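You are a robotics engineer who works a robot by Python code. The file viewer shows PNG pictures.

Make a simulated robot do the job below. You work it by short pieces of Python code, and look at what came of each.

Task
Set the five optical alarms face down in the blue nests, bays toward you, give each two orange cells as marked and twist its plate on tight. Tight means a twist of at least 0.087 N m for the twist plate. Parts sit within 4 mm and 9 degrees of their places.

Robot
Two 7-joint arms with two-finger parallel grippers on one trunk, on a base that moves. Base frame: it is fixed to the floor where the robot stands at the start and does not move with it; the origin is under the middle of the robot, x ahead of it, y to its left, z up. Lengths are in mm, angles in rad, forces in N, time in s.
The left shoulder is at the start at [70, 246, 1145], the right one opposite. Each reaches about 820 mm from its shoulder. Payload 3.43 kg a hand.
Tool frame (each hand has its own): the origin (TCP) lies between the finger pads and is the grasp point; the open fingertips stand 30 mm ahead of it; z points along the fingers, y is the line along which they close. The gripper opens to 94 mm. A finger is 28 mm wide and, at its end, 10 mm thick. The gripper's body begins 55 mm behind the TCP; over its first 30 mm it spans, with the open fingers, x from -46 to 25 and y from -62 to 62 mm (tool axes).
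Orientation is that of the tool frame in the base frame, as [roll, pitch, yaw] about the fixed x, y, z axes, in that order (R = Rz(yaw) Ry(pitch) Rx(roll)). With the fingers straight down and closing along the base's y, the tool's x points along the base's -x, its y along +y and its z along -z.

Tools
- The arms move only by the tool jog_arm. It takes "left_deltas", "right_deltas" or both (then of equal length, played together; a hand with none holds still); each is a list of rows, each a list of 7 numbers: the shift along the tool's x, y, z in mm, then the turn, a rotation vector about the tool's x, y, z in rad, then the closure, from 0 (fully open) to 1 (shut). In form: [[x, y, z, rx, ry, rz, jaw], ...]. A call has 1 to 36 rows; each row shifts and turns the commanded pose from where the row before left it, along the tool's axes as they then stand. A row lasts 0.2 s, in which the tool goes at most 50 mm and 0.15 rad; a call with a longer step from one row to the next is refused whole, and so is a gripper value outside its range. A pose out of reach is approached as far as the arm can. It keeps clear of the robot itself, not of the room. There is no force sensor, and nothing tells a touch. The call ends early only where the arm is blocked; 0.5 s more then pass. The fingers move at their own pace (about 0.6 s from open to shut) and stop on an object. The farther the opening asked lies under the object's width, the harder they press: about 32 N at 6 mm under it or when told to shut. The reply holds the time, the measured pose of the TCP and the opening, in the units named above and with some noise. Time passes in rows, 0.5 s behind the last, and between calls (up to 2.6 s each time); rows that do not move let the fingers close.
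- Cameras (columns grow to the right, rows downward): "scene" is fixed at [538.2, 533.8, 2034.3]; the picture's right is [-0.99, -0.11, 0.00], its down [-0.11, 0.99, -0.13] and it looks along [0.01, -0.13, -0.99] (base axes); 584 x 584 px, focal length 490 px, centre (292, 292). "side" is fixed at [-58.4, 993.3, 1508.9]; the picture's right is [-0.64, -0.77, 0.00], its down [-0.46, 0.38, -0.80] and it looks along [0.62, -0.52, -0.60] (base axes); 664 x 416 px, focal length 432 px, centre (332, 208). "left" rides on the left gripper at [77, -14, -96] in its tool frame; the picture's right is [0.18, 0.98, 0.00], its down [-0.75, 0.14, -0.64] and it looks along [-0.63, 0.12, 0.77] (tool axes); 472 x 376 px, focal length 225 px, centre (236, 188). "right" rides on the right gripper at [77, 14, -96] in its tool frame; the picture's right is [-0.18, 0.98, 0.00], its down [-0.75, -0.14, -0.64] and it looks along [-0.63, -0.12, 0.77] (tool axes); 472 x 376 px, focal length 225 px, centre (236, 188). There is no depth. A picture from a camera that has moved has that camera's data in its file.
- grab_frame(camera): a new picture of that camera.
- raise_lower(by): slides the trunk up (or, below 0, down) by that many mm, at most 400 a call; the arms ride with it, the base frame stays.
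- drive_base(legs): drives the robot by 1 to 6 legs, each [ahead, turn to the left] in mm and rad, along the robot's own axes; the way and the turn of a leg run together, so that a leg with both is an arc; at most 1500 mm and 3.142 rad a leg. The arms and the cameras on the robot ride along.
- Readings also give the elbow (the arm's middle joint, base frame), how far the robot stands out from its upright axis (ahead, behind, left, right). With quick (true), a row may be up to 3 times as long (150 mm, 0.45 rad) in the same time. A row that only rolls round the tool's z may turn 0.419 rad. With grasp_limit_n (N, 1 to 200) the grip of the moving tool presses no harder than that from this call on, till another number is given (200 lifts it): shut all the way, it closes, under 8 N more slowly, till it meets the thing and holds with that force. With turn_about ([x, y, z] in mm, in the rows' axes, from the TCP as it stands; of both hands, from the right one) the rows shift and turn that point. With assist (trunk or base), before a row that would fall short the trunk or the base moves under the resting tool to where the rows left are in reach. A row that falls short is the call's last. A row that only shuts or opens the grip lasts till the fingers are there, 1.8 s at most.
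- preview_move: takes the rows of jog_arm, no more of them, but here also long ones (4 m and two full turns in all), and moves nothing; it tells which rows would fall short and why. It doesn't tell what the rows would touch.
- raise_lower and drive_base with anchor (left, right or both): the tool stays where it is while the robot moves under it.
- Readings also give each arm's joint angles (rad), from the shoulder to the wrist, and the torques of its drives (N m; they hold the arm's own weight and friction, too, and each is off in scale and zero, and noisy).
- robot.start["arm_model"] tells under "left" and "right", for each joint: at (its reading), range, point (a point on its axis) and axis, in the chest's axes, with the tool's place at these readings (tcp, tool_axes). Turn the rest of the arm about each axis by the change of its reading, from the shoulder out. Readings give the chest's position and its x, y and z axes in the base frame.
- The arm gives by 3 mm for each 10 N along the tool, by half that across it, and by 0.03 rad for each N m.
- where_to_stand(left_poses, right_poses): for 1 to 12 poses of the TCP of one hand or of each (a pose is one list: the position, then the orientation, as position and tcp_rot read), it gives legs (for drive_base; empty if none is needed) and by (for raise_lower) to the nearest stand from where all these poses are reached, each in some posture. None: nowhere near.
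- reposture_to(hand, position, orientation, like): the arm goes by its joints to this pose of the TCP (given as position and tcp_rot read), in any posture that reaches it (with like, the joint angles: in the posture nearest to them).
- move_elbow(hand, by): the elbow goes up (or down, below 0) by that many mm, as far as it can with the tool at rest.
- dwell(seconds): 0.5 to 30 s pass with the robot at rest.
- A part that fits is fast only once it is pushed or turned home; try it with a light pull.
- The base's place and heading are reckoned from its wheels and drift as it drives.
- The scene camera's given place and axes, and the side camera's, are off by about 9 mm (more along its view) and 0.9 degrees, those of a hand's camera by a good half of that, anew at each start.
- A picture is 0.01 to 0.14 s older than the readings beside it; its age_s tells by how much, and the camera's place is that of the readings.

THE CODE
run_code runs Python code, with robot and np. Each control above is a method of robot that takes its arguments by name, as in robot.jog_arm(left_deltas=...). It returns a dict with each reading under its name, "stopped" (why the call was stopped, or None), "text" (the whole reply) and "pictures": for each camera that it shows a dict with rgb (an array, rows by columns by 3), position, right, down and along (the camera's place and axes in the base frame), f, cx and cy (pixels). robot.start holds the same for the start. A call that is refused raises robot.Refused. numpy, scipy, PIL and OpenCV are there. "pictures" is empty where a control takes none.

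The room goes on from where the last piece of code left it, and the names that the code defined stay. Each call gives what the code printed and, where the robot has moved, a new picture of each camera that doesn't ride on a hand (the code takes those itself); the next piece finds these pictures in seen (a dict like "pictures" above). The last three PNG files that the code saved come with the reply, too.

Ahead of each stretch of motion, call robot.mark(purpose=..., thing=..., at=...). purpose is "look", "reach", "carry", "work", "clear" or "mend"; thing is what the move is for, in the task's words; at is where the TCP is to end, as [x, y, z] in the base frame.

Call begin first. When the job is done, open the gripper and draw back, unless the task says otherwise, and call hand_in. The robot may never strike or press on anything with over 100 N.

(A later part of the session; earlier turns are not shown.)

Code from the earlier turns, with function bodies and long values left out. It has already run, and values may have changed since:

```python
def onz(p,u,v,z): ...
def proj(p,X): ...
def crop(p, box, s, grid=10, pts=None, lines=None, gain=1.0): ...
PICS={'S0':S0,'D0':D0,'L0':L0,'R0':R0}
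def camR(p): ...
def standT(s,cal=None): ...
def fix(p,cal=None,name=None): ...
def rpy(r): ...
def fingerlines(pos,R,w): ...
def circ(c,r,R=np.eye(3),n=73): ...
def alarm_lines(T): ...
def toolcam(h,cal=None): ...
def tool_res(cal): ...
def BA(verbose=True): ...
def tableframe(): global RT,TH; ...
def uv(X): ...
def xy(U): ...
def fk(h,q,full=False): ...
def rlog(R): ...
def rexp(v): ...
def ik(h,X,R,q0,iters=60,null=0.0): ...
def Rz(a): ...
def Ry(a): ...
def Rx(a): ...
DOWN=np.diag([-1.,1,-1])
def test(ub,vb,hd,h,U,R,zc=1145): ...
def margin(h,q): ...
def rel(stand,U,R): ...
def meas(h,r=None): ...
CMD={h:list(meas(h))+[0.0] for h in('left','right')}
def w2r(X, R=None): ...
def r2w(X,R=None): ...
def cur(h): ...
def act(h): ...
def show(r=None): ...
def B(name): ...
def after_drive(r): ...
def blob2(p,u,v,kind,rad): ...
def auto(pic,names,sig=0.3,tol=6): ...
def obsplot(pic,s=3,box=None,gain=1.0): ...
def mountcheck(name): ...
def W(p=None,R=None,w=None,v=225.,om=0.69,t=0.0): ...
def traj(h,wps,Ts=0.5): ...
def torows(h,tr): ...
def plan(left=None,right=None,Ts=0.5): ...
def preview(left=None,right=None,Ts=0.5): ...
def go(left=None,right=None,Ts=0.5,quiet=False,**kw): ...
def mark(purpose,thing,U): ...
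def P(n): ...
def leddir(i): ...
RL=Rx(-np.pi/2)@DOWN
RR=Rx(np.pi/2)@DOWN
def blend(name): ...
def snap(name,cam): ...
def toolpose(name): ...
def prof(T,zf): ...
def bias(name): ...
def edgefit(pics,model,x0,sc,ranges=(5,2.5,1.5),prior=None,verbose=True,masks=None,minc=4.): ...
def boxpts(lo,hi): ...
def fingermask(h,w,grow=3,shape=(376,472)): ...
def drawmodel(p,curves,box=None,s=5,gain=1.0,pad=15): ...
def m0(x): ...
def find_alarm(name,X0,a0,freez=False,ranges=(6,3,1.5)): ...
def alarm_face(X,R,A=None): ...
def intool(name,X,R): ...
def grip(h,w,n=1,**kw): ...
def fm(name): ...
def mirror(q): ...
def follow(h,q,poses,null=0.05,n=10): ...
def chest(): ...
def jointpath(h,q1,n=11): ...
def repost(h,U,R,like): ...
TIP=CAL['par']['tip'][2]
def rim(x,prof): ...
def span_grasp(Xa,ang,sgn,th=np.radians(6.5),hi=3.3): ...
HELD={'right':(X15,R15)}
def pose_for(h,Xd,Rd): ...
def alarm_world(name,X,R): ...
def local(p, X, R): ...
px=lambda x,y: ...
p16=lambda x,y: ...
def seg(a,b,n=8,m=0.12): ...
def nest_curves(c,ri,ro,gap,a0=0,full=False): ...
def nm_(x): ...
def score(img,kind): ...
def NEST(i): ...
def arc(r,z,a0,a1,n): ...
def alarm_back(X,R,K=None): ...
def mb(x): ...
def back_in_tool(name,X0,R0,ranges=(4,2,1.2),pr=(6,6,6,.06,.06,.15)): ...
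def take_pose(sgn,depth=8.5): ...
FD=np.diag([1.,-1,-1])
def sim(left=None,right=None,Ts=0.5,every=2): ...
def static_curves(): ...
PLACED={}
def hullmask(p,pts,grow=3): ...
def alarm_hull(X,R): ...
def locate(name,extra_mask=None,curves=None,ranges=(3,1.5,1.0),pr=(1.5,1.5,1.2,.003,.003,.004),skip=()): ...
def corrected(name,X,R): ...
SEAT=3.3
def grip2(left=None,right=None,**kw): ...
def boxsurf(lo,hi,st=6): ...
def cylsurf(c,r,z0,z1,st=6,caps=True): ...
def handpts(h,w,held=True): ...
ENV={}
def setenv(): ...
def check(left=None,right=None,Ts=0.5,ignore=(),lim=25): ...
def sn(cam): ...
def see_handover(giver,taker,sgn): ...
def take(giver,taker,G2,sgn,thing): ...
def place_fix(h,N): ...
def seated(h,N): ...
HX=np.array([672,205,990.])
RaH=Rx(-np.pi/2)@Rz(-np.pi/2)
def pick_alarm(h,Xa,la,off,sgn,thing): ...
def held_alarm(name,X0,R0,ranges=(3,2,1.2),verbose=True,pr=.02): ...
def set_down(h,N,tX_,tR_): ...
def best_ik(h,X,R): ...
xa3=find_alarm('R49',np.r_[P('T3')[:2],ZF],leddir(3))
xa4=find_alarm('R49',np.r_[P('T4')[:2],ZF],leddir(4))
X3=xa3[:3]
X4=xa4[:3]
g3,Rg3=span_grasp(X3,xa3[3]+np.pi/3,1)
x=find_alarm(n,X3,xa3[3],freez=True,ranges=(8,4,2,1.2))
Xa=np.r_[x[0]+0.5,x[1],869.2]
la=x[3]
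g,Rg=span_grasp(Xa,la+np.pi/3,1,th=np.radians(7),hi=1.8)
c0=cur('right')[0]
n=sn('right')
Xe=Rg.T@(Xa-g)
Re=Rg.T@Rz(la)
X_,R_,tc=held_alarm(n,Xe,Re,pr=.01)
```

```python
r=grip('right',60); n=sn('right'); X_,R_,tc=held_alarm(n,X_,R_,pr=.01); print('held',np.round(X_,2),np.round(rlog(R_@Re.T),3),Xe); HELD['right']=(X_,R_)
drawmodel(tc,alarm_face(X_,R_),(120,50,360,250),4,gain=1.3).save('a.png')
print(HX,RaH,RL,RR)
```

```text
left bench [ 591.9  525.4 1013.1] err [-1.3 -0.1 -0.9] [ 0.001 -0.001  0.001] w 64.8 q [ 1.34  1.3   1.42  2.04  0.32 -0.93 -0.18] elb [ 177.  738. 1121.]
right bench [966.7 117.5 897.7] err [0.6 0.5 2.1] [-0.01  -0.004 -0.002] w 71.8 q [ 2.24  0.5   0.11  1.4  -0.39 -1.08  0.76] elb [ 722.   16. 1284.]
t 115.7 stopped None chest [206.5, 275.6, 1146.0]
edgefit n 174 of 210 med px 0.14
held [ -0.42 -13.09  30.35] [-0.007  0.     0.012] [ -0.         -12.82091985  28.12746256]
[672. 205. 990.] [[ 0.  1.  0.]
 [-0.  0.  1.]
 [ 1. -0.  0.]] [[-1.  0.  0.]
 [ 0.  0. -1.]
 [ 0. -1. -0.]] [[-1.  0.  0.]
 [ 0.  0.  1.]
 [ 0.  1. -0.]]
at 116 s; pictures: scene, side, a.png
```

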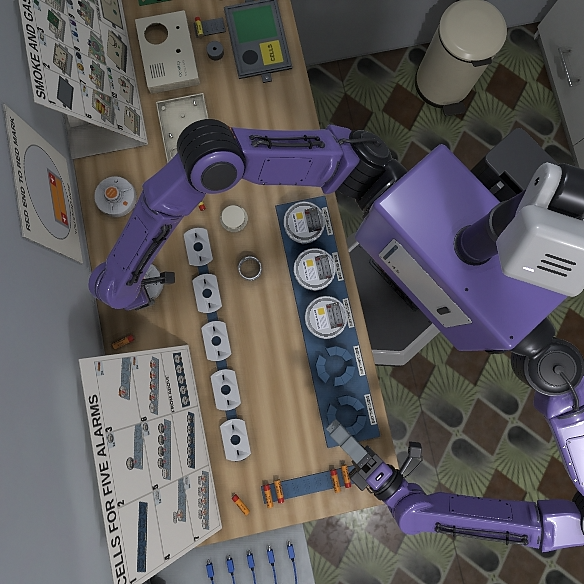

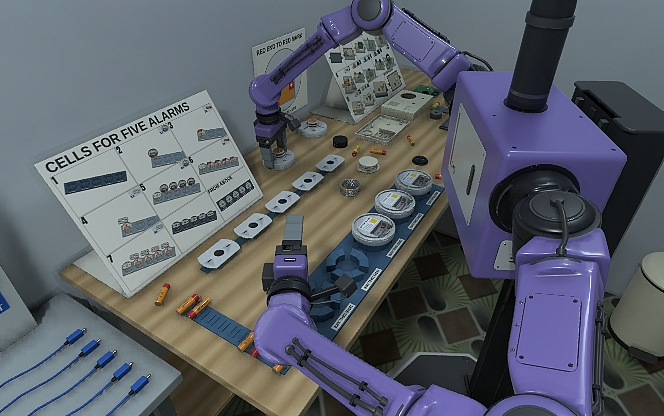

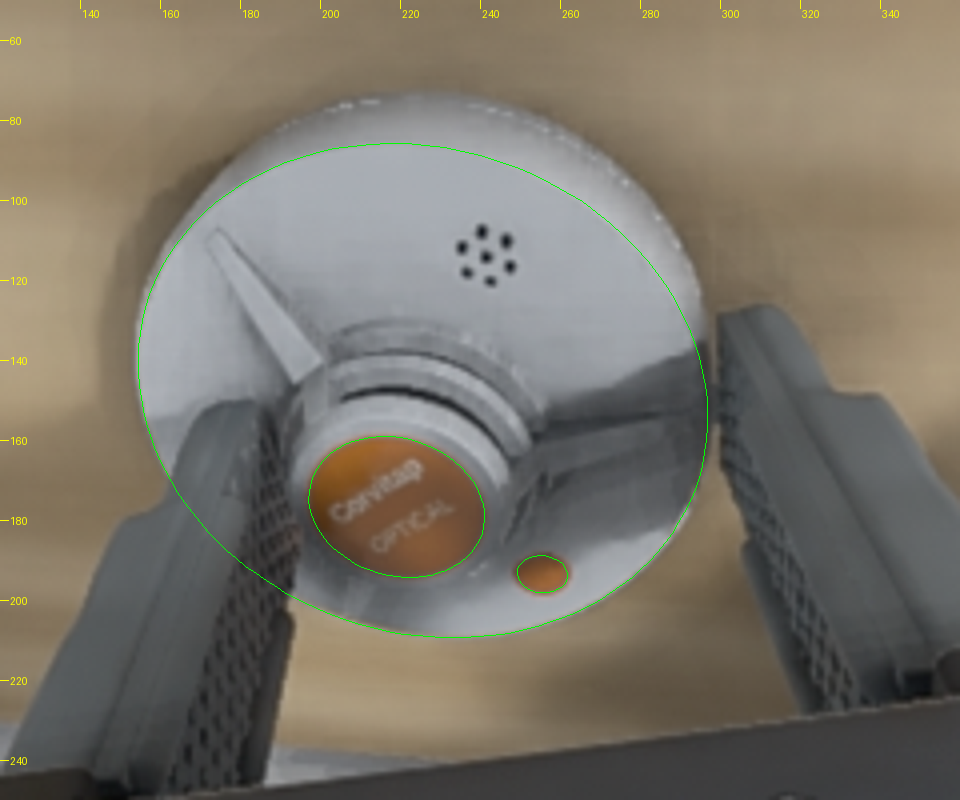

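```python
for k in ['X14','X15','X16','X17']:
    print(k,np.round(globals()[k],2),np.round(rlog(globals()['R'+k[1:]]),3), np.round(globals()['R'+k[1:]][:,2],3))
print('now',X_,R_[:,2])
for k,p in PICS.items():
    if p['cam'] in CMD and 'read' in p:
        w=p['read'][p['cam']+'_grip_width']
        if 70<w<73:
            best=None
            for sg in(1,-1):
              for off in(np.pi/3,np.pi,-np.pi/3):
                g_,Rg_=span_grasp(np.zeros(3),off,sg); 
                import io,contextlib
                with contextlib.redirect_stdout(io.StringIO()):
                    try: Xh,Rh,tc=held_alarm(k,-Rg_.T@g_,Rg_.T,pr=.02)
                    except Exception as e: continue
                led=alarm_face(Xh,Rh)[-1][0].mean(0); q=proj(tc,led).astype(int); sc_=score(p['rgb'],'orange')[q[1],q[0]] if 0<=q[0]<472 and 0<=q[1]<376 else 0
                if best is None or sc_>best[0]: best=(sc_,sg,round(off,2),np.round(Xh,1),np.round(Rh[:,2],3))
            print(k,w,best)
```

```text
X14 [  1.18 -11.67  30.9 ] [ 0.8    2.997 -0.164] [ 0.007 -0.111 -0.994]
X15 [  0.8  -13.18  31.05] [ 0.793  3.    -0.162] [ 0.007 -0.11  -0.994]
X16 [  0.77 -13.22  31.19] [ 0.789  3.006 -0.166] [ 0.001 -0.11  -0.994]
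X17 [  0.85 -13.15  31.21] [ 0.795  3.004 -0.168] [ 0.001 -0.112 -0.994]
now [ -0.42272602 -13.09357715  30.34856707] [ 0.00150478 -0.12893354 -0.99165209]
L2 70.3 (np.float64(-14.0), 1, -1.05, array([ -0.4, -10.2,  31.3]), array([ 0.015, -0.194, -0.981]))
R15 71.9 (np.float64(84.0), 1, 3.14, array([  0.8, -13.2,  31.1]), array([ 0.006, -0.11 , -0.994]))
R16 71.9 (np.float64(82.0), 1, 3.14, array([  0.8, -13.2,  31.2]), array([ 0.   , -0.109, -0.994]))
R17 71.9 (np.float64(46.0), 1, 1.05, array([  0.8, -13.1,  31.2]), array([ 0.001, -0.112, -0.994]))
R19 71.9 (np.float64(46.0), 1, 1.05, array([  0.8, -13.1,  31.2]), array([ 0.002, -0.115, -0.993]))
R26 71.6 (np.float64(67.0), -1, 3.14, array([-0.3, 12.7, 31. ]), array([ 0.002,  0.127, -0.992]))
R31 71.6 (np.float64(58.0), -1, -1.05, array([-0.3, 12.7, 31.5]), array([ 0.001,  0.13 , -0.991]))
L41 71.3 (np.float64(55.0), 1, 1.05, array([ -0.3, -12.7,  30.6]), array([-0.002, -0.13 , -0.992]))
L42 71.3 (np.float64(76.0), 1, 1.05, array([ -0.2, -12.7,  30.7]), array([ 0.001, -0.123, -0.992]))
R57 71.8 (np.float64(56.0), 1, 3.14, array([ -0.4, -13.1,  30.4]), array([ 0.   , -0.129, -0.992]))
at 116 s; pictures: none, as the robot has not moved
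```

```python
ENV.pop('alarm3',None)
hd=np.arctan2(chest()[1][1,0],chest()[1][0,0]); C0=chest()[0]
HX=np.r_[C0[:2],990]+Rz(hd)@[438,-8,0]; RaH=Rz(hd)@Rx(np.pi/2)@Rz(np.radians(30))
def carry_way(h,HX,RaH,spin,n=6,lift=25,yawfirst=0.5):
    Xc,Rc=cur(h); XA,RA=HELD[h]; A0=Xc+Rc@XA; R0=Rc@RA
    a0=np.arctan2(R0[1,0],R0[0,0]); d=(a0-spin-hd+np.pi)%(2*np.pi)-np.pi
    ws=[W(Xc+[0,0,lift],v=55)]; S=A0+[0,0,lift]
    for s in np.linspace(0,1,n+1)[1:]:
        y=hd+d*(1-min(1,s/yawfirst)); ro=np.pi/2*np.clip((s-0.12)/0.88,0,1)
        X=S+(HX-S)*s; X[2]=S[2]+(HX[2]-S[2])*min(1,s/0.45)
        ws.append(W(*pose_for(h,X,Rz(y)@Rx(ro)@Rz(spin)),om=.52,v=170))
    print('yaw change',d); return ws
wr=carry_way('right',HX,RaH,np.radians(30))
tX,tR=take_pose(-1); G=(HX+RaH@tX,RaH@tR)
wl=[W(t=1.8),W(G[0]-28*G[1][:,2],G[1],65,v=60,om=.3)]
print(HX,G[0],np.round(G[1],2))
check(wl,wr); preview(wl,wr); sim(wl,wr)
```

```text
yaw change -0.3637315487200916
[664.94489868 413.60299611 990.        ] [ 662.53472669  457.24741547 1001.21676025] [[-0.43 -0.75  0.49]
 [-0.25 -0.43 -0.87]
 [ 0.87 -0.5   0.  ]]
rows 29 
  r-table: 0:-1 1:6 2:17 
  hands: 21:40 22:36 23:33 24:29 25:25 26:22 27:19 28:19
29 rows: every row is in reach
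0 l [ 593.  526. 1014.] z[ 0.5 -0.8  0. ] cam[ 461.  566. 1014.] r [966. 117. 898.] z[ 0.  -0.1 -1. ] cam[ 875.  115. 1002.]
2 l [ 593.  526. 1014.] z[ 0.5 -0.8  0. ] cam[ 461.  566. 1014.] r [964. 119. 916.] z[ 0.  -0.1 -1. ] cam[ 873.  116. 1020.]
4 l [ 593.  526. 1014.] z[ 0.5 -0.8  0. ] cam[ 461.  566. 1014.] r [934. 148. 944.] z[ 0.  -0.1 -1. ] cam[ 845.  134. 1049.]
6 l [ 593.  526. 1014.] z[ 0.5 -0.8  0. ] cam[ 461.  566. 1014.] r [897. 182. 972.] z[-0.   0.1 -1. ] cam[ 814.  147. 1077.]
8 l [ 593.  526. 1014.] z[ 0.5 -0.8  0. ] cam[ 461.  566. 1014.] r [866. 210. 996.] z[-0.1  0.2 -1. ] cam[ 793.  150. 1098.]
10 l [ 596.  524. 1013.] z[ 0.5 -0.8 -0. ] cam[ 464.  565. 1018.] r [ 835.  237. 1014.] z[-0.2  0.4 -0.9] cam[ 777.  156. 1108.]
12 l [ 602.  519. 1012.] z[ 0.5 -0.8 -0. ] cam[ 471.  561. 1027.] r [ 805.  266. 1022.] z[-0.3  0.5 -0.8] cam[ 758.  167. 1105.]
14 l [ 608.  514. 1011.] z[ 0.5 -0.9 -0. ] cam[ 480.  558. 1036.] r [ 773.  297. 1020.] z[-0.4  0.7 -0.7] cam[ 734.  183. 1088.]
16 l [ 615.  509. 1009.] z[ 0.5 -0.9 -0. ] cam[ 490.  555. 1045.] r [ 741.  328. 1016.] z[-0.4  0.8 -0.5] cam[ 708.  204. 1067.]
18 l [ 621.  504. 1008.] z[ 0.5 -0.9 -0. ] cam[ 500.  554. 1053.] r [ 708.  360. 1012.] z[-0.5  0.8 -0.3] cam[ 679.  228. 1043.]
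20 l [ 627.  499. 1006.] z[ 0.5 -0.9 -0. ] cam[ 512.  552. 1061.] r [ 682.  385. 1007.] z[-0.5  0.9 -0.2] cam[ 655.  250. 1022.]
22 l [ 634.  494. 1005.] z[ 0.5 -0.9 -0. ] cam[ 525.  551. 1067.] r [ 678.  389. 1007.] z[-0.5  0.9 -0.1] cam[ 652.  254. 1019.]
24 l [ 640.  489. 1003.] z[ 0.5 -0.9 -0. ] cam[ 538.  551. 1073.] r [ 678.  389. 1007.] z[-0.5  0.9 -0.1] cam[ 652.  254. 1019.]
26 l [ 646.  484. 1002.] z[ 0.5 -0.9 -0. ] cam[ 552.  551. 1078.] r [ 678.  389. 1007.] z[-0.5  0.9 -0.1] cam[ 652.  254. 1019.]
28 l [ 649.  482. 1001.] z[ 0.5 -0.9  0. ] cam[ 558.  551. 1079.] r [ 678.  389. 1007.] z[-0.5  0.9 -0.1] cam[ 652.  254. 1019.]
at 116 s; pictures: scene, side
```

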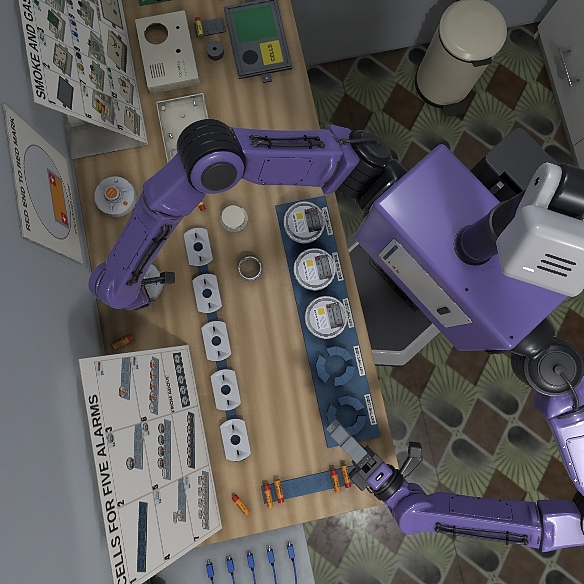

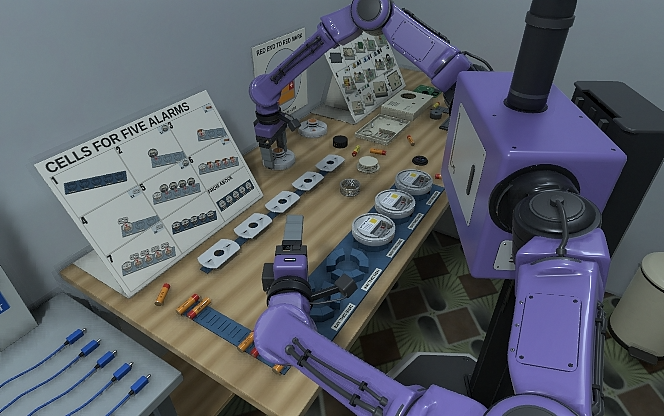

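```python
wl=[W(t=1.3),W(G[0]-28*G[1][:,2],G[1],65,v=60,om=.34)]
mark('carry','optical alarm 4',wr[-1]['p'])
go(wl,wr)
G2=see_handover('right','left',-1)
print(np.round(G2[0]-G[0],1))
```

```text
left bench [ 648.4  482.3 1000.4] err [-0.3  0.7 -0.8] [-0.003  0.002  0.004] w 64.8 q [ 1.5   1.03  1.23  1.91  0.48 -0.85  0.71] elb [ 255.  740. 1124.]
right bench [ 679.2  387.7 1007.1] err [ 0.8 -0.9  0.2] [-0.002  0.002 -0.001] w 71.8 q [ 1.73  0.99  1.05  2.02  0.45 -0.68 -0.35] elb [ 732.  -85. 1162.]
t 121.2 stopped None chest [209.1, 276.0, 1144.3]
edgefit n 169 of 210 med px 0.14
slip in giver [-0.13 -0.12  0.42] [0.001 0.002 0.004]
edgefit n 247 of 260 med px 0.11
taker sees [ 0.49  0.54 -0.74] [-0.002 -0.     0.004]
[-0.2 -1.1 -0.4]
at 121 s; pictures: scene, side, a.png
```

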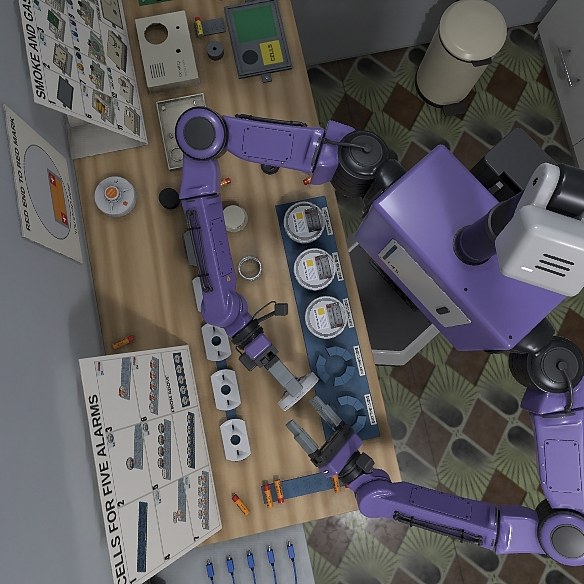

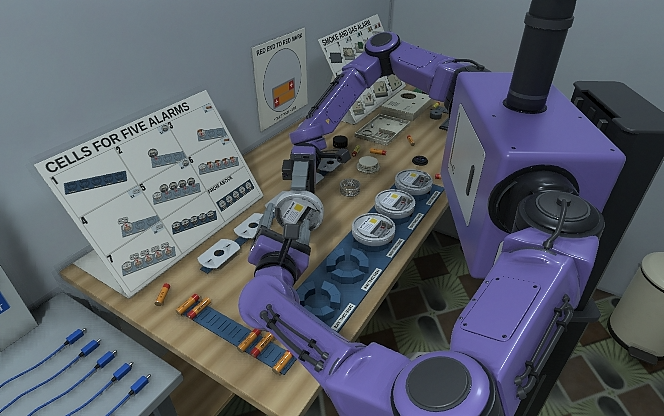

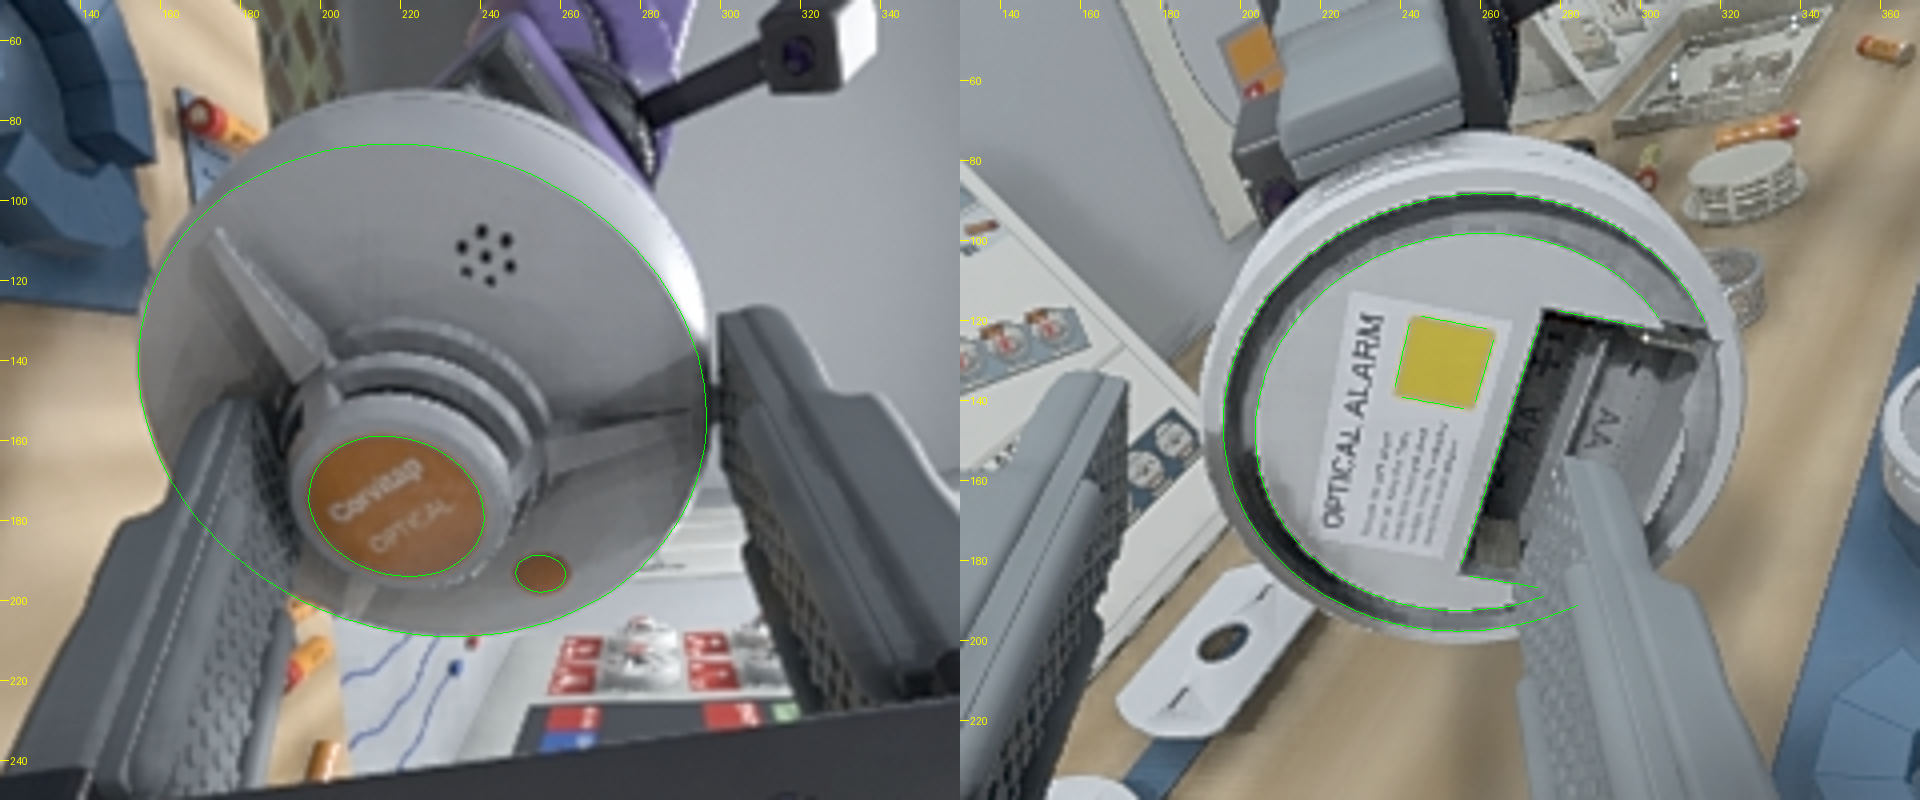

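```python
take('right','left',G2,-1,'optical alarm 4')
pp=pose_for('left',NEST(2)+[0,0,42],FD)
Xr,Rr_=cur('right')
g4,Rg4=span_grasp(X4,xa4[3]+np.pi,-1,th=np.radians(7),hi=1.8)
wl=[W(t=0.6),W(pp[0]+[10,0,28],pp[1]),W(pp[0],v=70)]
wr=[W(Xr-50*Rr_[:,2],v=110),W(np.array([905,30,1005]),Rz(0.6)@DOWN@Rx(-0.25)),W(g4+[-15,10,75],Rg4),W(g4+[0,0,48],v=100)]
print(pp,DOWN,Rg4)
check(wl,wr); preview(wl,wr); sim(wl,wr)
```

```text
edgefit n 232 of 260 med px 0.11
before closing off by [-0.25  0.12  0.67] [ 0.004  0.001 -0.004]
left bench [ 660.5  457.5 1001.4] err [-1.7  1.1  0.9] [ 0.005 -0.002  0.001] w 53.1 q [ 1.46  0.96  1.28  1.9   0.46 -0.78  0.69] elb [ 276.  738. 1115.]
right bench [ 679.5  388.1 1007.2] err [ 1.1 -0.6  0.3] [-0.005  0.005 -0.003] w 71.8 q [ 1.73  0.99  1.05  2.02  0.45 -0.67 -0.35] elb [ 732.  -85. 1162.]
t 123.3 stopped None chest [207.8, 275.7, 1146.2]
left bench [ 660.9  457.8 1001.5] err [-1.3  1.4  1. ] [ 0.006 -0.001 -0.001] w 53.1 q [ 1.46  0.96  1.28  1.9   0.46 -0.78  0.69] elb [ 276.  738. 1115.]
right bench [ 678.5  388.1 1006.1] err [ 0.  -0.5 -0.8] [-0.004  0.005 -0.003] w 89.8 q [ 1.72  0.99  1.05  2.02  0.45 -0.67 -0.35] elb [ 732.  -85. 1162.]
t 123.9 stopped None chest [207.8, 275.7, 1146.2]
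edgefit n 212 of 260 med px 0.12
held [ 0.43 21.93 39.78] [ 0.003  0.004 -0.007]
(array([584.1670001 , 390.95481879, 956.97803458]), array([[-0.00717313, -0.99997064, -0.00269714],
       [-0.99996772,  0.0071633 ,  0.0036384 ],
       [-0.00361897,  0.00272315, -0.99998974]])) [[-1.  0.  0.]
 [ 0.  1.  0.]
 [ 0.  0. -1.]] [[-0.74870501 -0.65796214 -0.08078759]
 [-0.66290332  0.74312427  0.09124419]
 [-0.          0.12186934 -0.99254615]]
rows 20 
  hands: 0:8 1:10 2:23 
  r-wall: 17:17 18:12 19:11 
  l-nest2: 19:23
20 rows: every row is in reach
0 l [ 662.  456. 1001.] z[ 0.5 -0.9 -0. ] cam[ 572.  526. 1079.] r [ 681.  385. 1007.] z[-0.5  0.9 -0.1] cam[ 654.  250. 1020.]
2 l [ 662.  456. 1001.] z[ 0.5 -0.9 -0. ] cam[ 572.  526. 1079.] r [ 697.  356. 1011.] z[-0.5  0.9 -0.1] cam[ 670.  221. 1025.]
4 l [ 658.  453. 1000.] z[ 0.5 -0.9 -0.1] cam[ 572.  516. 1087.] r [ 733.  299. 1012.] z[-0.5  0.8 -0.3] cam[ 705.  167. 1042.]
6 l [648. 442. 997.] z[ 0.5 -0.8 -0.3] cam[ 573.  484. 1106.] r [ 777.  230. 1010.] z[-0.4  0.7 -0.5] cam[ 745.  107. 1065.]
8 l [636. 431. 995.] z[ 0.4 -0.7 -0.6] cam[ 576.  446. 1118.] r [ 821.  161. 1008.] z[-0.4  0.6 -0.7] cam[ 782.   52. 1084.]
10 l [625. 421. 992.] z[ 0.3 -0.6 -0.8] cam[ 582.  406. 1123.] r [ 866.   91. 1007.] z[-0.2  0.4 -0.9] cam[ 817.    1. 1099.]
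12 l [614. 410. 989.] z[ 0.2 -0.4 -0.9] cam[ 587.  366. 1118.] r [ 909.   21. 1002.] z[-0.1  0.2 -1. ] cam[ 851.  -53. 1103.]
14 l [602. 399. 987.] z[ 0.1 -0.2 -1. ] cam[ 592.  327. 1104.] r [952. -51. 987.] z[-0.1  0.1 -1. ] cam[ 892. -122. 1090.]
16 l [592. 392. 977.] z[ 0. -0. -1.] cam[ 591.  302. 1083.] r [ 989. -113.  968.] z[-0.1  0.1 -1. ] cam[ 930. -183. 1072.]
18 l [585. 391. 960.] z[-0.  0. -1.] cam[ 585.  301. 1064.] r [1006. -131.  947.] z[-0.1  0.1 -1. ] cam[ 947. -201. 1051.]
at 124 s; pictures: scene, side, a.png
```

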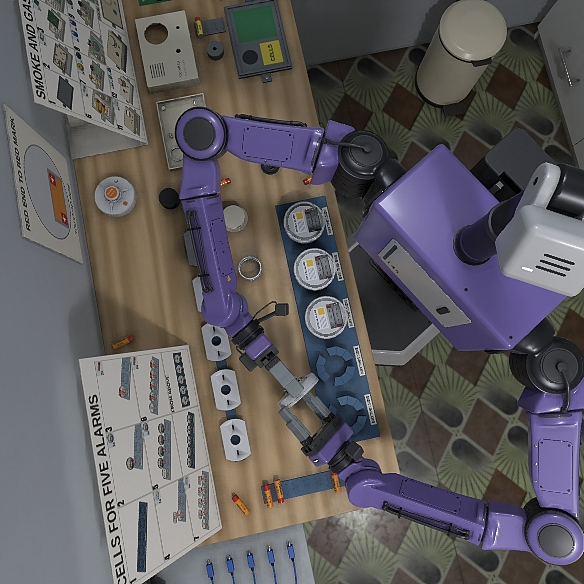

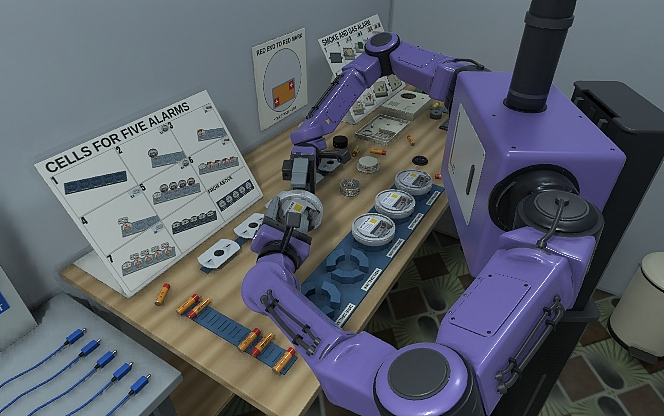

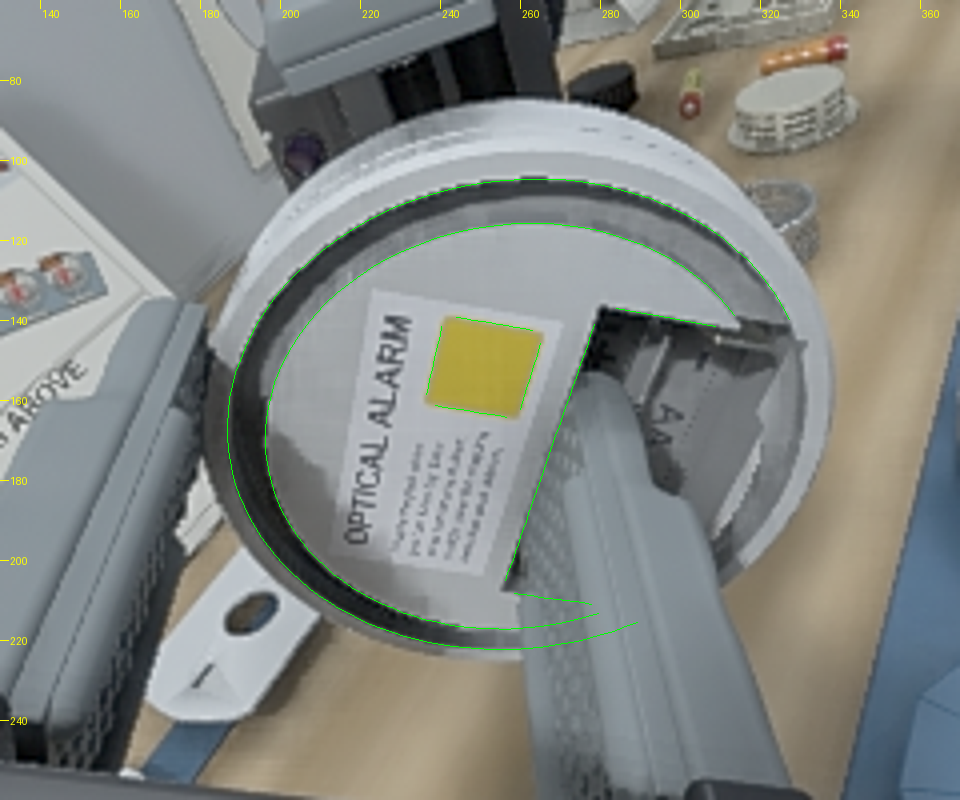

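```python
p=B('R49')
for q in[(10,190),(100,198.5),(230,209),(320,216)]: print(np.round(onz(p,*q,851.3),1))
crop(p,(0,150,360,260),5,10,gain=1.3,lines=[proj(p,seg([1088,-200,851.3],[1088,250,851.3],20))]).save('a.png')
def span_grasp(Xa,ang,sgn,th=np.radians(7),hi=1.8,ph=0.):
    e=np.array([np.cos(ang),np.sin(ang),0]); z=np.array([0,0,1.])
    Pi=Xa-23.1*e+hi*z; Po=Xa+48.3*e+(hi-71.4*np.tan(th))*z
    c=e*np.cos(th)-z*np.sin(th); zt=-z*np.cos(th)-e*np.sin(th); y=sgn*c
    R=np.stack([np.cross(y,zt),y,zt],1)@Ry(ph)
    return (Pi+Po)/2-TIP*R[:,2],R
for ph in(0,-.07,.07):
    g4,Rg4=span_grasp(X4,xa4[3]+np.pi,-1,ph=ph); print(ph,np.round(g4),np.round(g4-235*Rg4[:,2]))
print([ (np.round(j['point']),j['range']) for j in robot.start['arm_model']['right']['joints']] if 'joints' in robot.start['arm_model']['right'] else robot.start['arm_model']['right'])
```

```text
[1074.  -296.2  851.3]
[1079.6 -138.8  851.3]
[1083.2   75.9  851.3]
[1084.9  214.6  851.3]
0 [1008. -133.  896.] [1027. -154. 1129.]
-0.07 [1006. -134.  896.] [1013. -166. 1128.]
0.07 [1009. -131.  896.] [1040. -142. 1128.]
{'at': [2.14187, 0.28484, 1.53886, 1.80258, 1.51774, 1.91306, -2.24886], 'range': [[-1.15192, 2.96706], [-0.40143, 2.56563], [-2.56563, 2.56563], [0.03491, 2.51327], [-2.86234, 2.86234], [-2.86234, 2.86234], [-3.00197, 3.00197]], 'point': [[69.9, -177.2, 0.1], [69.9, -246.4, 0.1], [140.0, -270.8, 45.1], [311.2, -299.3, 154.0], [342.8, -194.1, 170.1], [356.7, 33.0, 170.7], [356.7, 33.0, 115.7]], 'axis': [[0.0, -1.0, -0.0001], [0.5406, 0.0001, -0.8413], [0.8074, -0.281, 0.5188], [-0.5328, 0.0306, 0.8457], [0.0613, 0.9981, 0.0026], [-0.6747, 0.5439, -0.499], [-0.0008, 0.0011, -1.0]], 'slides': [False, False, False, False, False, False, False], 'tcp': [356.5, 33.2, -19.3], 'tool_axes': [[-1.0, 0.0001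, 0.0008], [0.0001, 1.0, 0.0011], [-0.0008, 0.0011, -1.0]]}
at 124 s; pictures: a.png
```

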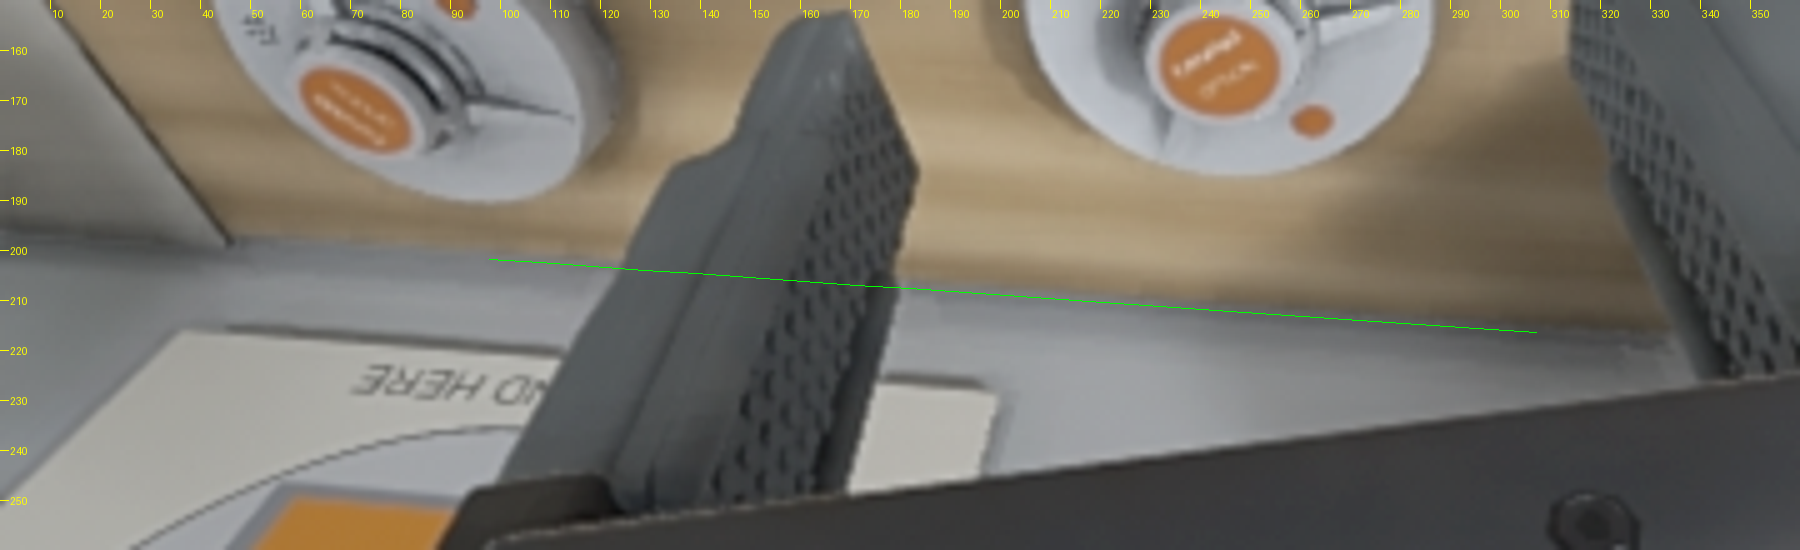

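```python
g4,Rg4=span_grasp(X4,xa4[3]+np.pi,-1,ph=-.08)
wl=[W(t=0.6),W(pp[0]+[10,0,28],pp[1]),W(pp[0],v=70)]
wr=[W(Xr-50*Rr_[:,2],v=110),W(np.array([905,30,1005]),Rz(0.6)@DOWN@Rx(-0.25)),W(g4+[-15,12,75],Rg4),W(g4+[0,0,48],v=100)]
check(wl,wr+[W(g4)],lim=40); preview(wl,wr+[W(g4)])
```

```text
rows 21 
  hands: 0:8 1:10 2:24 
  l-nest2: 17:32 18:25 19:23 20:23 
  l-placed3: 17:34 18:27 19:25 20:25 
  r-sheet2: 17:37 18:29 19:24 20:23 
  r-wall: 17:32 18:27 19:26 20:26 
  r-table: 18:37 19:16 20:7 
  r-alarm4: 18:19 19:8 20:2
21 rows: every row is in reach
at 124 s; pictures: scene, side
```

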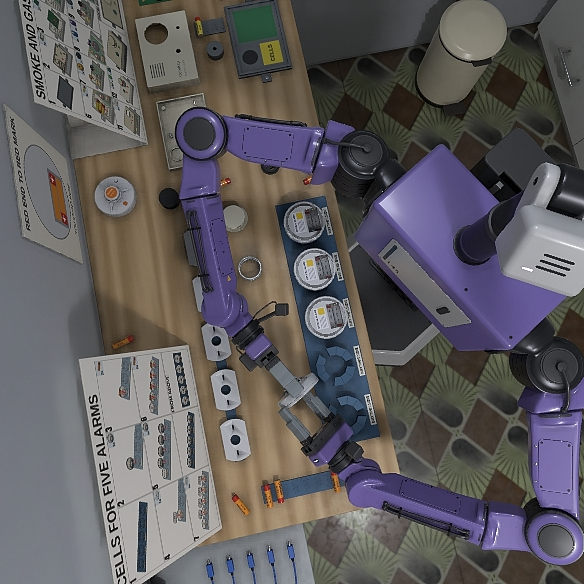

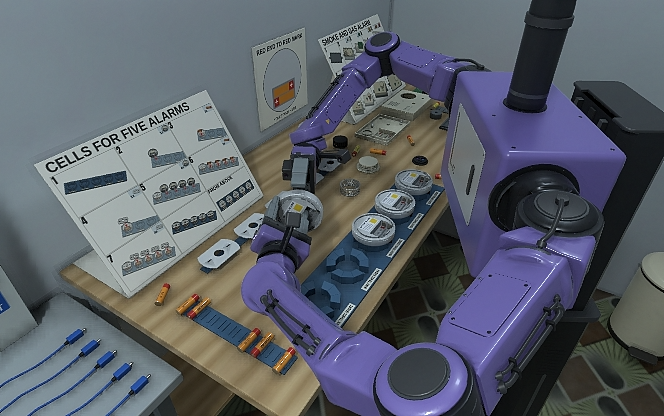

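```python
mark('carry','optical alarm 4',pose_for('left',NEST(2)+[0,0,SEAT],FD)[0])
go(wl,wr)
tX_,tR_,n=place_fix('left',2)
print(tX_,np.round(rlog(tR_@cur('left')[1].T),3))
drawmodel(B(n),static_curves()+alarm_back(*alarm_world(n,*HELD['left'])),(0,0,472,300),3,gain=1.3).save('a.png')
nr=sn('right'); xa=find_alarm(nr,X4,xa4[3],freez=True); print(xa[:3]-X4)
drawmodel(B(nr),alarm_face(xa[:3],Rz(xa[3])),(0,0,472,376),2,gain=1.3).save('b.png')
```

```text
left bench [584.5 390.5 957. ] err [ 0.4 -0.4  0. ] [0.003 0.004 0.001] w 53.1 q [ 2.73 -0.17  0.68  2.08 -0.03 -0.77  2.12] elb [ 369.  461. 1393.]
right bench [1006.5 -134.8  942.7] err [ 0.6 -0.7 -0.9] [-0.005 -0.002  0.001] w 89.8 q [ 2.23  1.3   0.6   1.   -0.6  -1.67 -0.13] elb [ 677. -170. 1184.]
t 128.5 stopped None chest [207.9, 276.0, 1146.1]
edgefit n 213 of 260 med px 0.13
slip [ 0.19  0.03 -0.02] [-0.005  0.001  0.001]
edgefit n 136 of 710 med px 0.2
locate L62 [-1.71 -1.01 -0.73] [ 0.0039 -0.0064  0.0003]
bias [-0.6 -1.  -1. ]
[584.74404529 391.95242356 917.82389297] [-0.003 -0.003  0.   ]
edgefit n 207 of 210 med px 0.13
[-1.04997232  0.64473973  0.40526195]
at 129 s; pictures: scene, side, a.png, b.png
```

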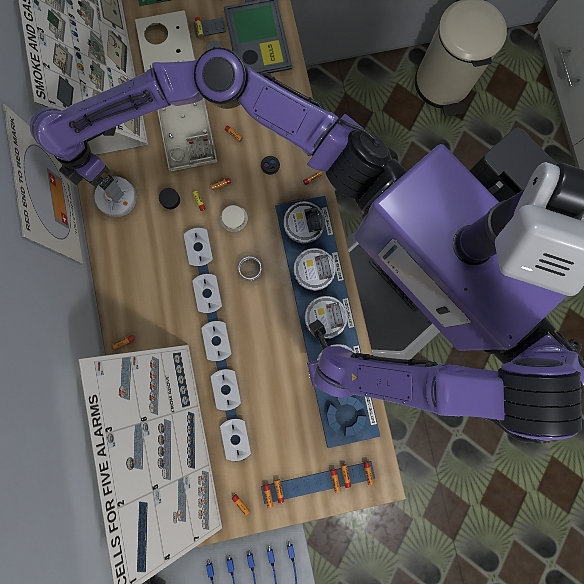

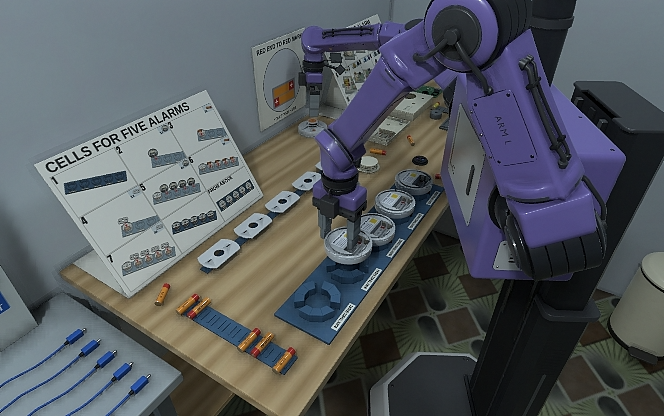

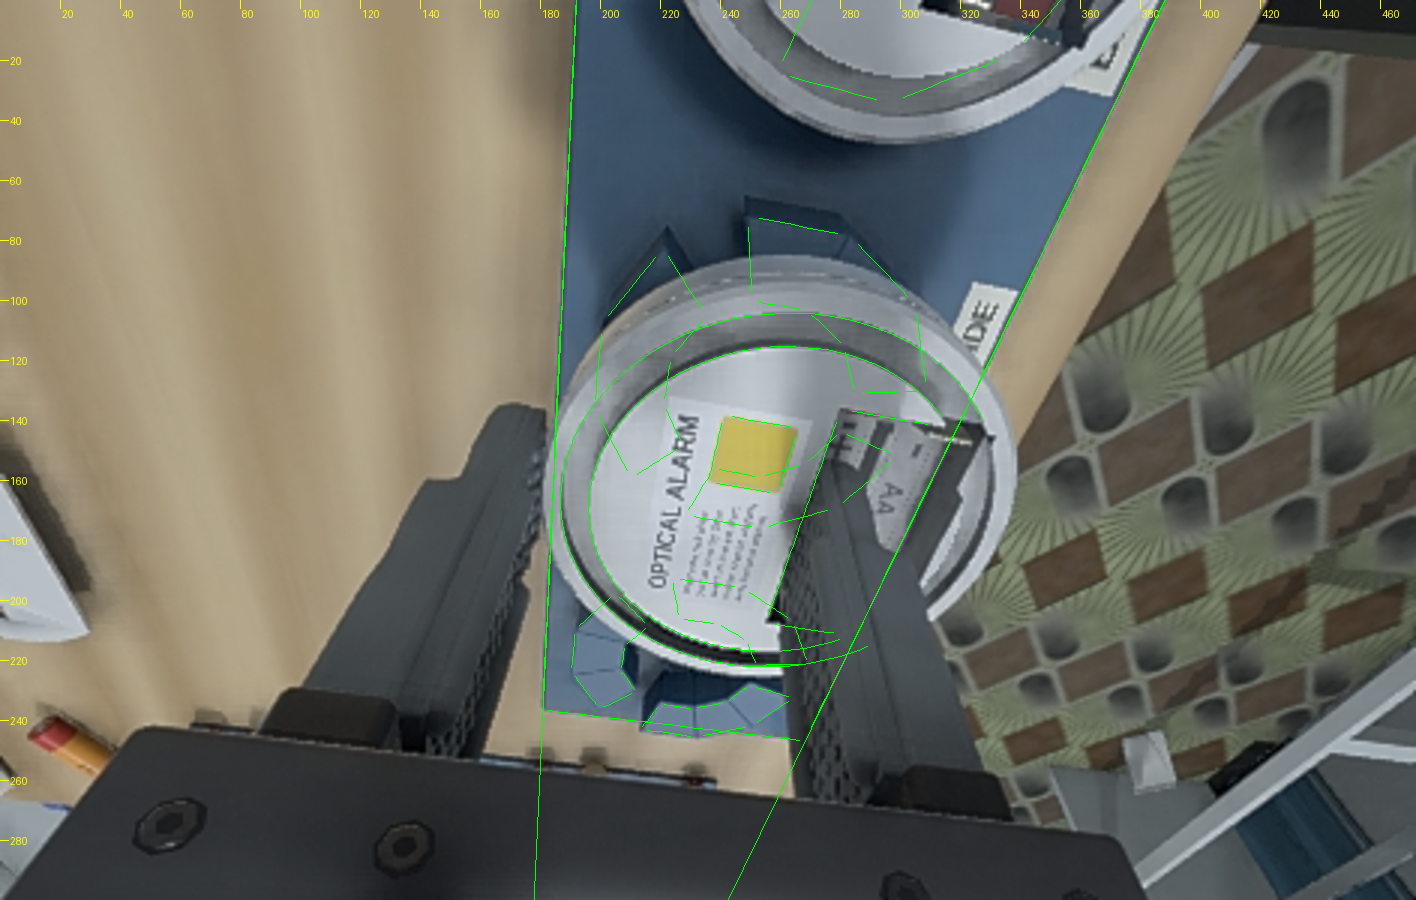

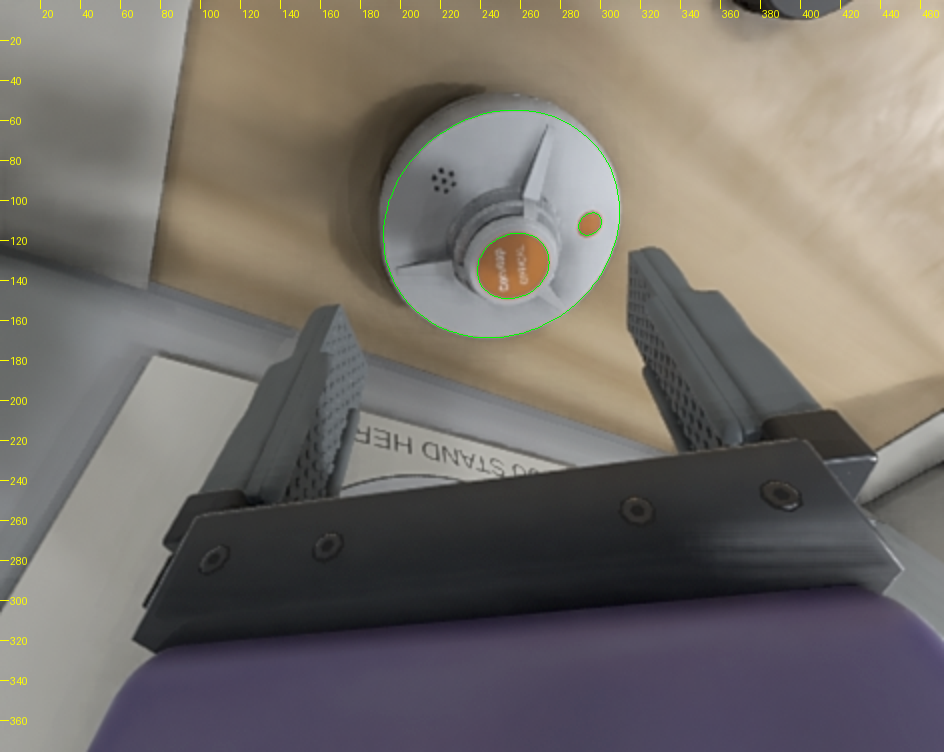

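```python
set_down('left',2,tX_,tR_)
n=sn('left'); drawmodel(B(n),alarm_back(*PLACED[2]),(100,40,400,280),4,gain=1.3).save('a.png')
```

```text
left bench [584.2 390.9 919.7] err [-0.5 -1.   1.9] [ 0.001 -0.002  0.001] w 53.1 q [ 2.63 -0.2   0.66  2.07 -0.15 -0.65  2.15] elb [ 395.  467. 1379.]
right bench [1006.9 -134.8  942.6] err [ 0.9 -0.7 -1. ] [-0.005 -0.002  0.001] w 89.8 q [ 2.22  1.3   0.6   1.   -0.6  -1.66 -0.14] elb [ 676. -168. 1182.]
t 130.0 stopped None chest [207.8, 276.1, 1146.4]
edgefit n 210 of 260 med px 0.13
edgefit n 84 of 622 med px 0.18
locate L64 [ 0.17  0.17 -0.86] [0.0069 0.0003 0.0002]
on nest 2 [1.3 0.4 3.3] [0.005 0.002 0.001] slip [ 0.03 -0.   -0.01]
left bench [585.5 393.1 918.5] err [0.8 1.1 0.7] [ 0.001 -0.002  0.001] w 64.0 q [ 2.62 -0.21  0.66  2.07 -0.15 -0.65  2.15] elb [ 400.  466. 1376.]
right bench [1007.  -134.7  942.4] err [ 1.  -0.7 -1.2] [-0.005 -0.002  0.001] w 89.8 q [ 2.22  1.3   0.6   1.   -0.6  -1.66 -0.14] elb [ 676. -168. 1182.]
t 130.6 stopped None chest [208.0, 276.2, 1146.3]
at 131 s; pictures: scene, side, a.png
```

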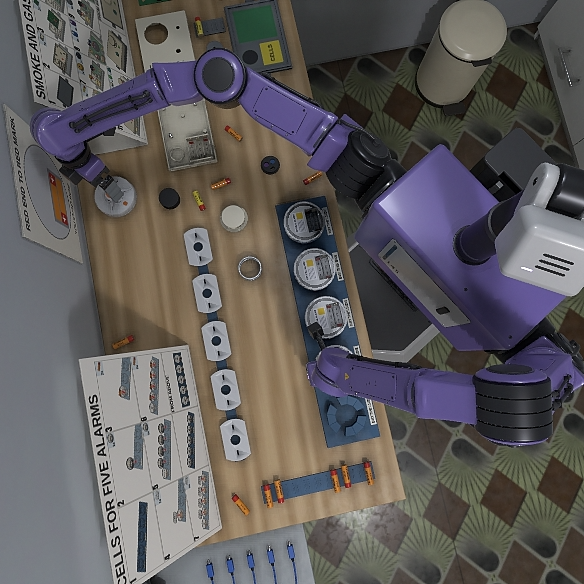

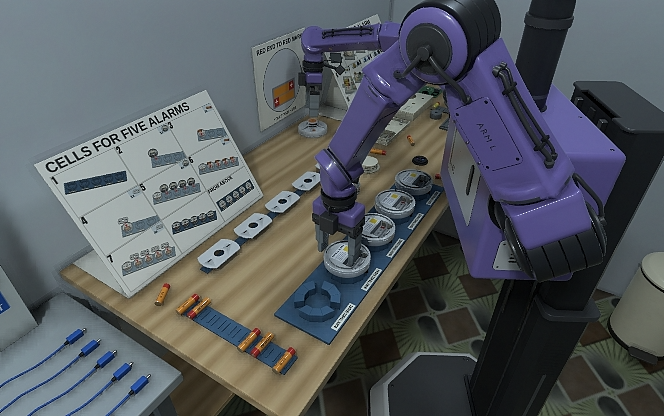

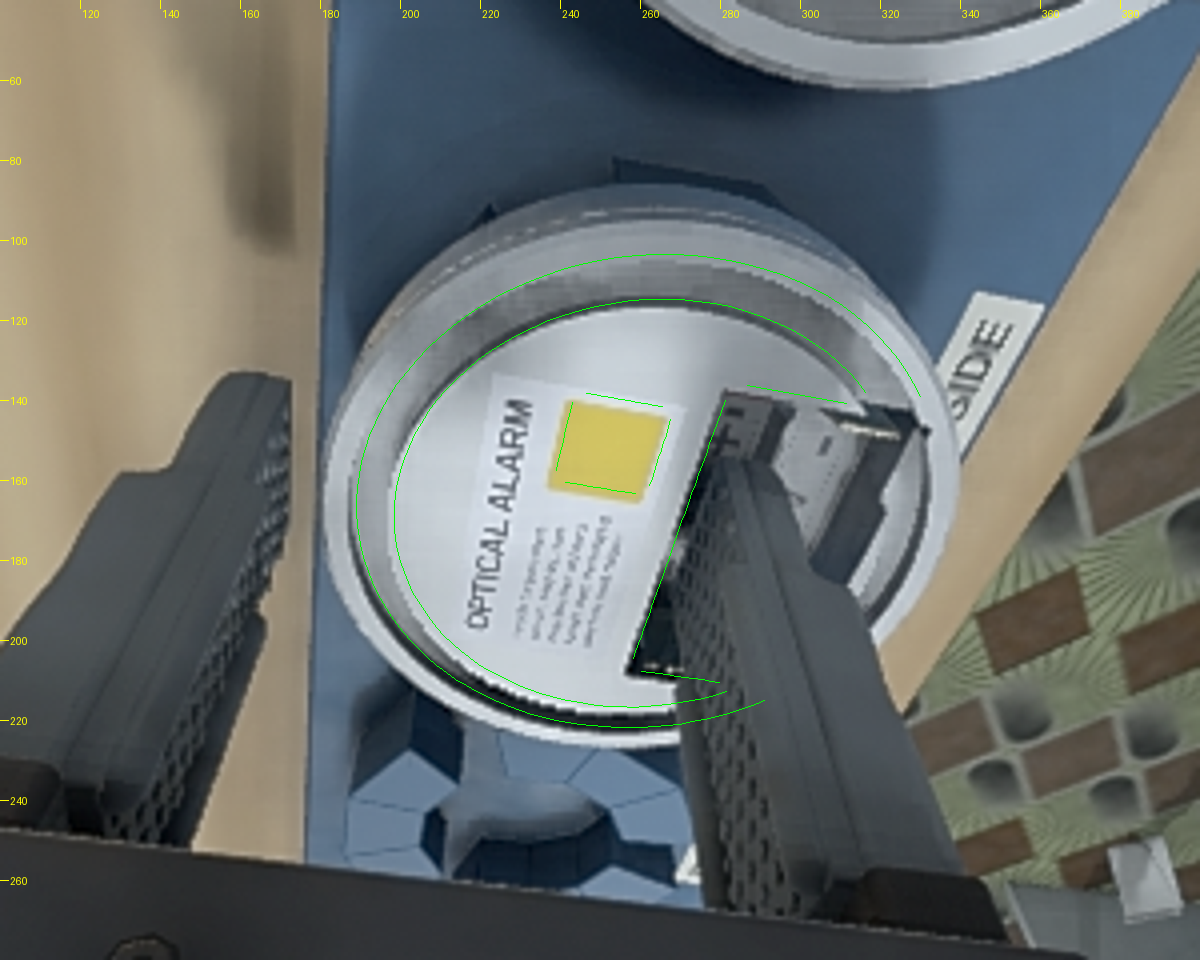

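```python
PLACED[2]=(NEST(2)+[1.3,0.6,SEAT],FD); setenv()
Xa=np.r_[xa[:2],869.4]; la=xa[3]
g,Rg=span_grasp(Xa,la+np.pi,-1,ph=-.08); gc,Rgc=corrected(nr,g,Rg); gc=gc+0.4*(act('right')[0]-cur('right')[0])*[1,1,0]; gc[2]=g[2]
mark('reach','optical alarm 5',gc)
go([W(cur('left')[0]+[0,0,42],v=70)],[W(gc+[0,0,16],Rg,v=90),W(gc,Rg,85,v=50)],Ts=0.3)
n=sn('right'); Xe=Rg.T@(Xa-g); Re=Rg.T@Rz(la); X_,R_,tc=held_alarm(n,Xe,Re,pr=.01); print('before closing off by',np.round(X_-Xe,2),np.round(rlog(R_@Re.T),3),Xe)
drawmodel(tc,alarm_face(X_,R_),(120,50,360,250),4,gain=1.3).save('a.png')
```

```text
left bench [583.1 391.9 958.9] err [-1.7 -0.  -0.9] [ 0.001 -0.003  0.001] w 64.0 q [ 2.72 -0.13  0.7   2.08 -0.08 -0.78  2.17] elb [ 373.  472. 1394.]
right bench [1005.6 -132.3  897.6] err [-0.3  0.4  1.9] [ 0.01   0.004 -0.004] w 85.2 q [ 2.07  1.26  0.59  0.96 -0.54 -1.52 -0.25] elb [ 686. -158. 1174.]
t 132.4 stopped None chest [206.8, 276.1, 1144.6]
edgefit n 149 of 210 med px 0.12
before closing off by [1.54 0.29 1.59] [ 0.009 -0.002 -0.001] [-0.08220016 12.82091985 28.13075232]
at 132 s; pictures: scene, side, a.png
```

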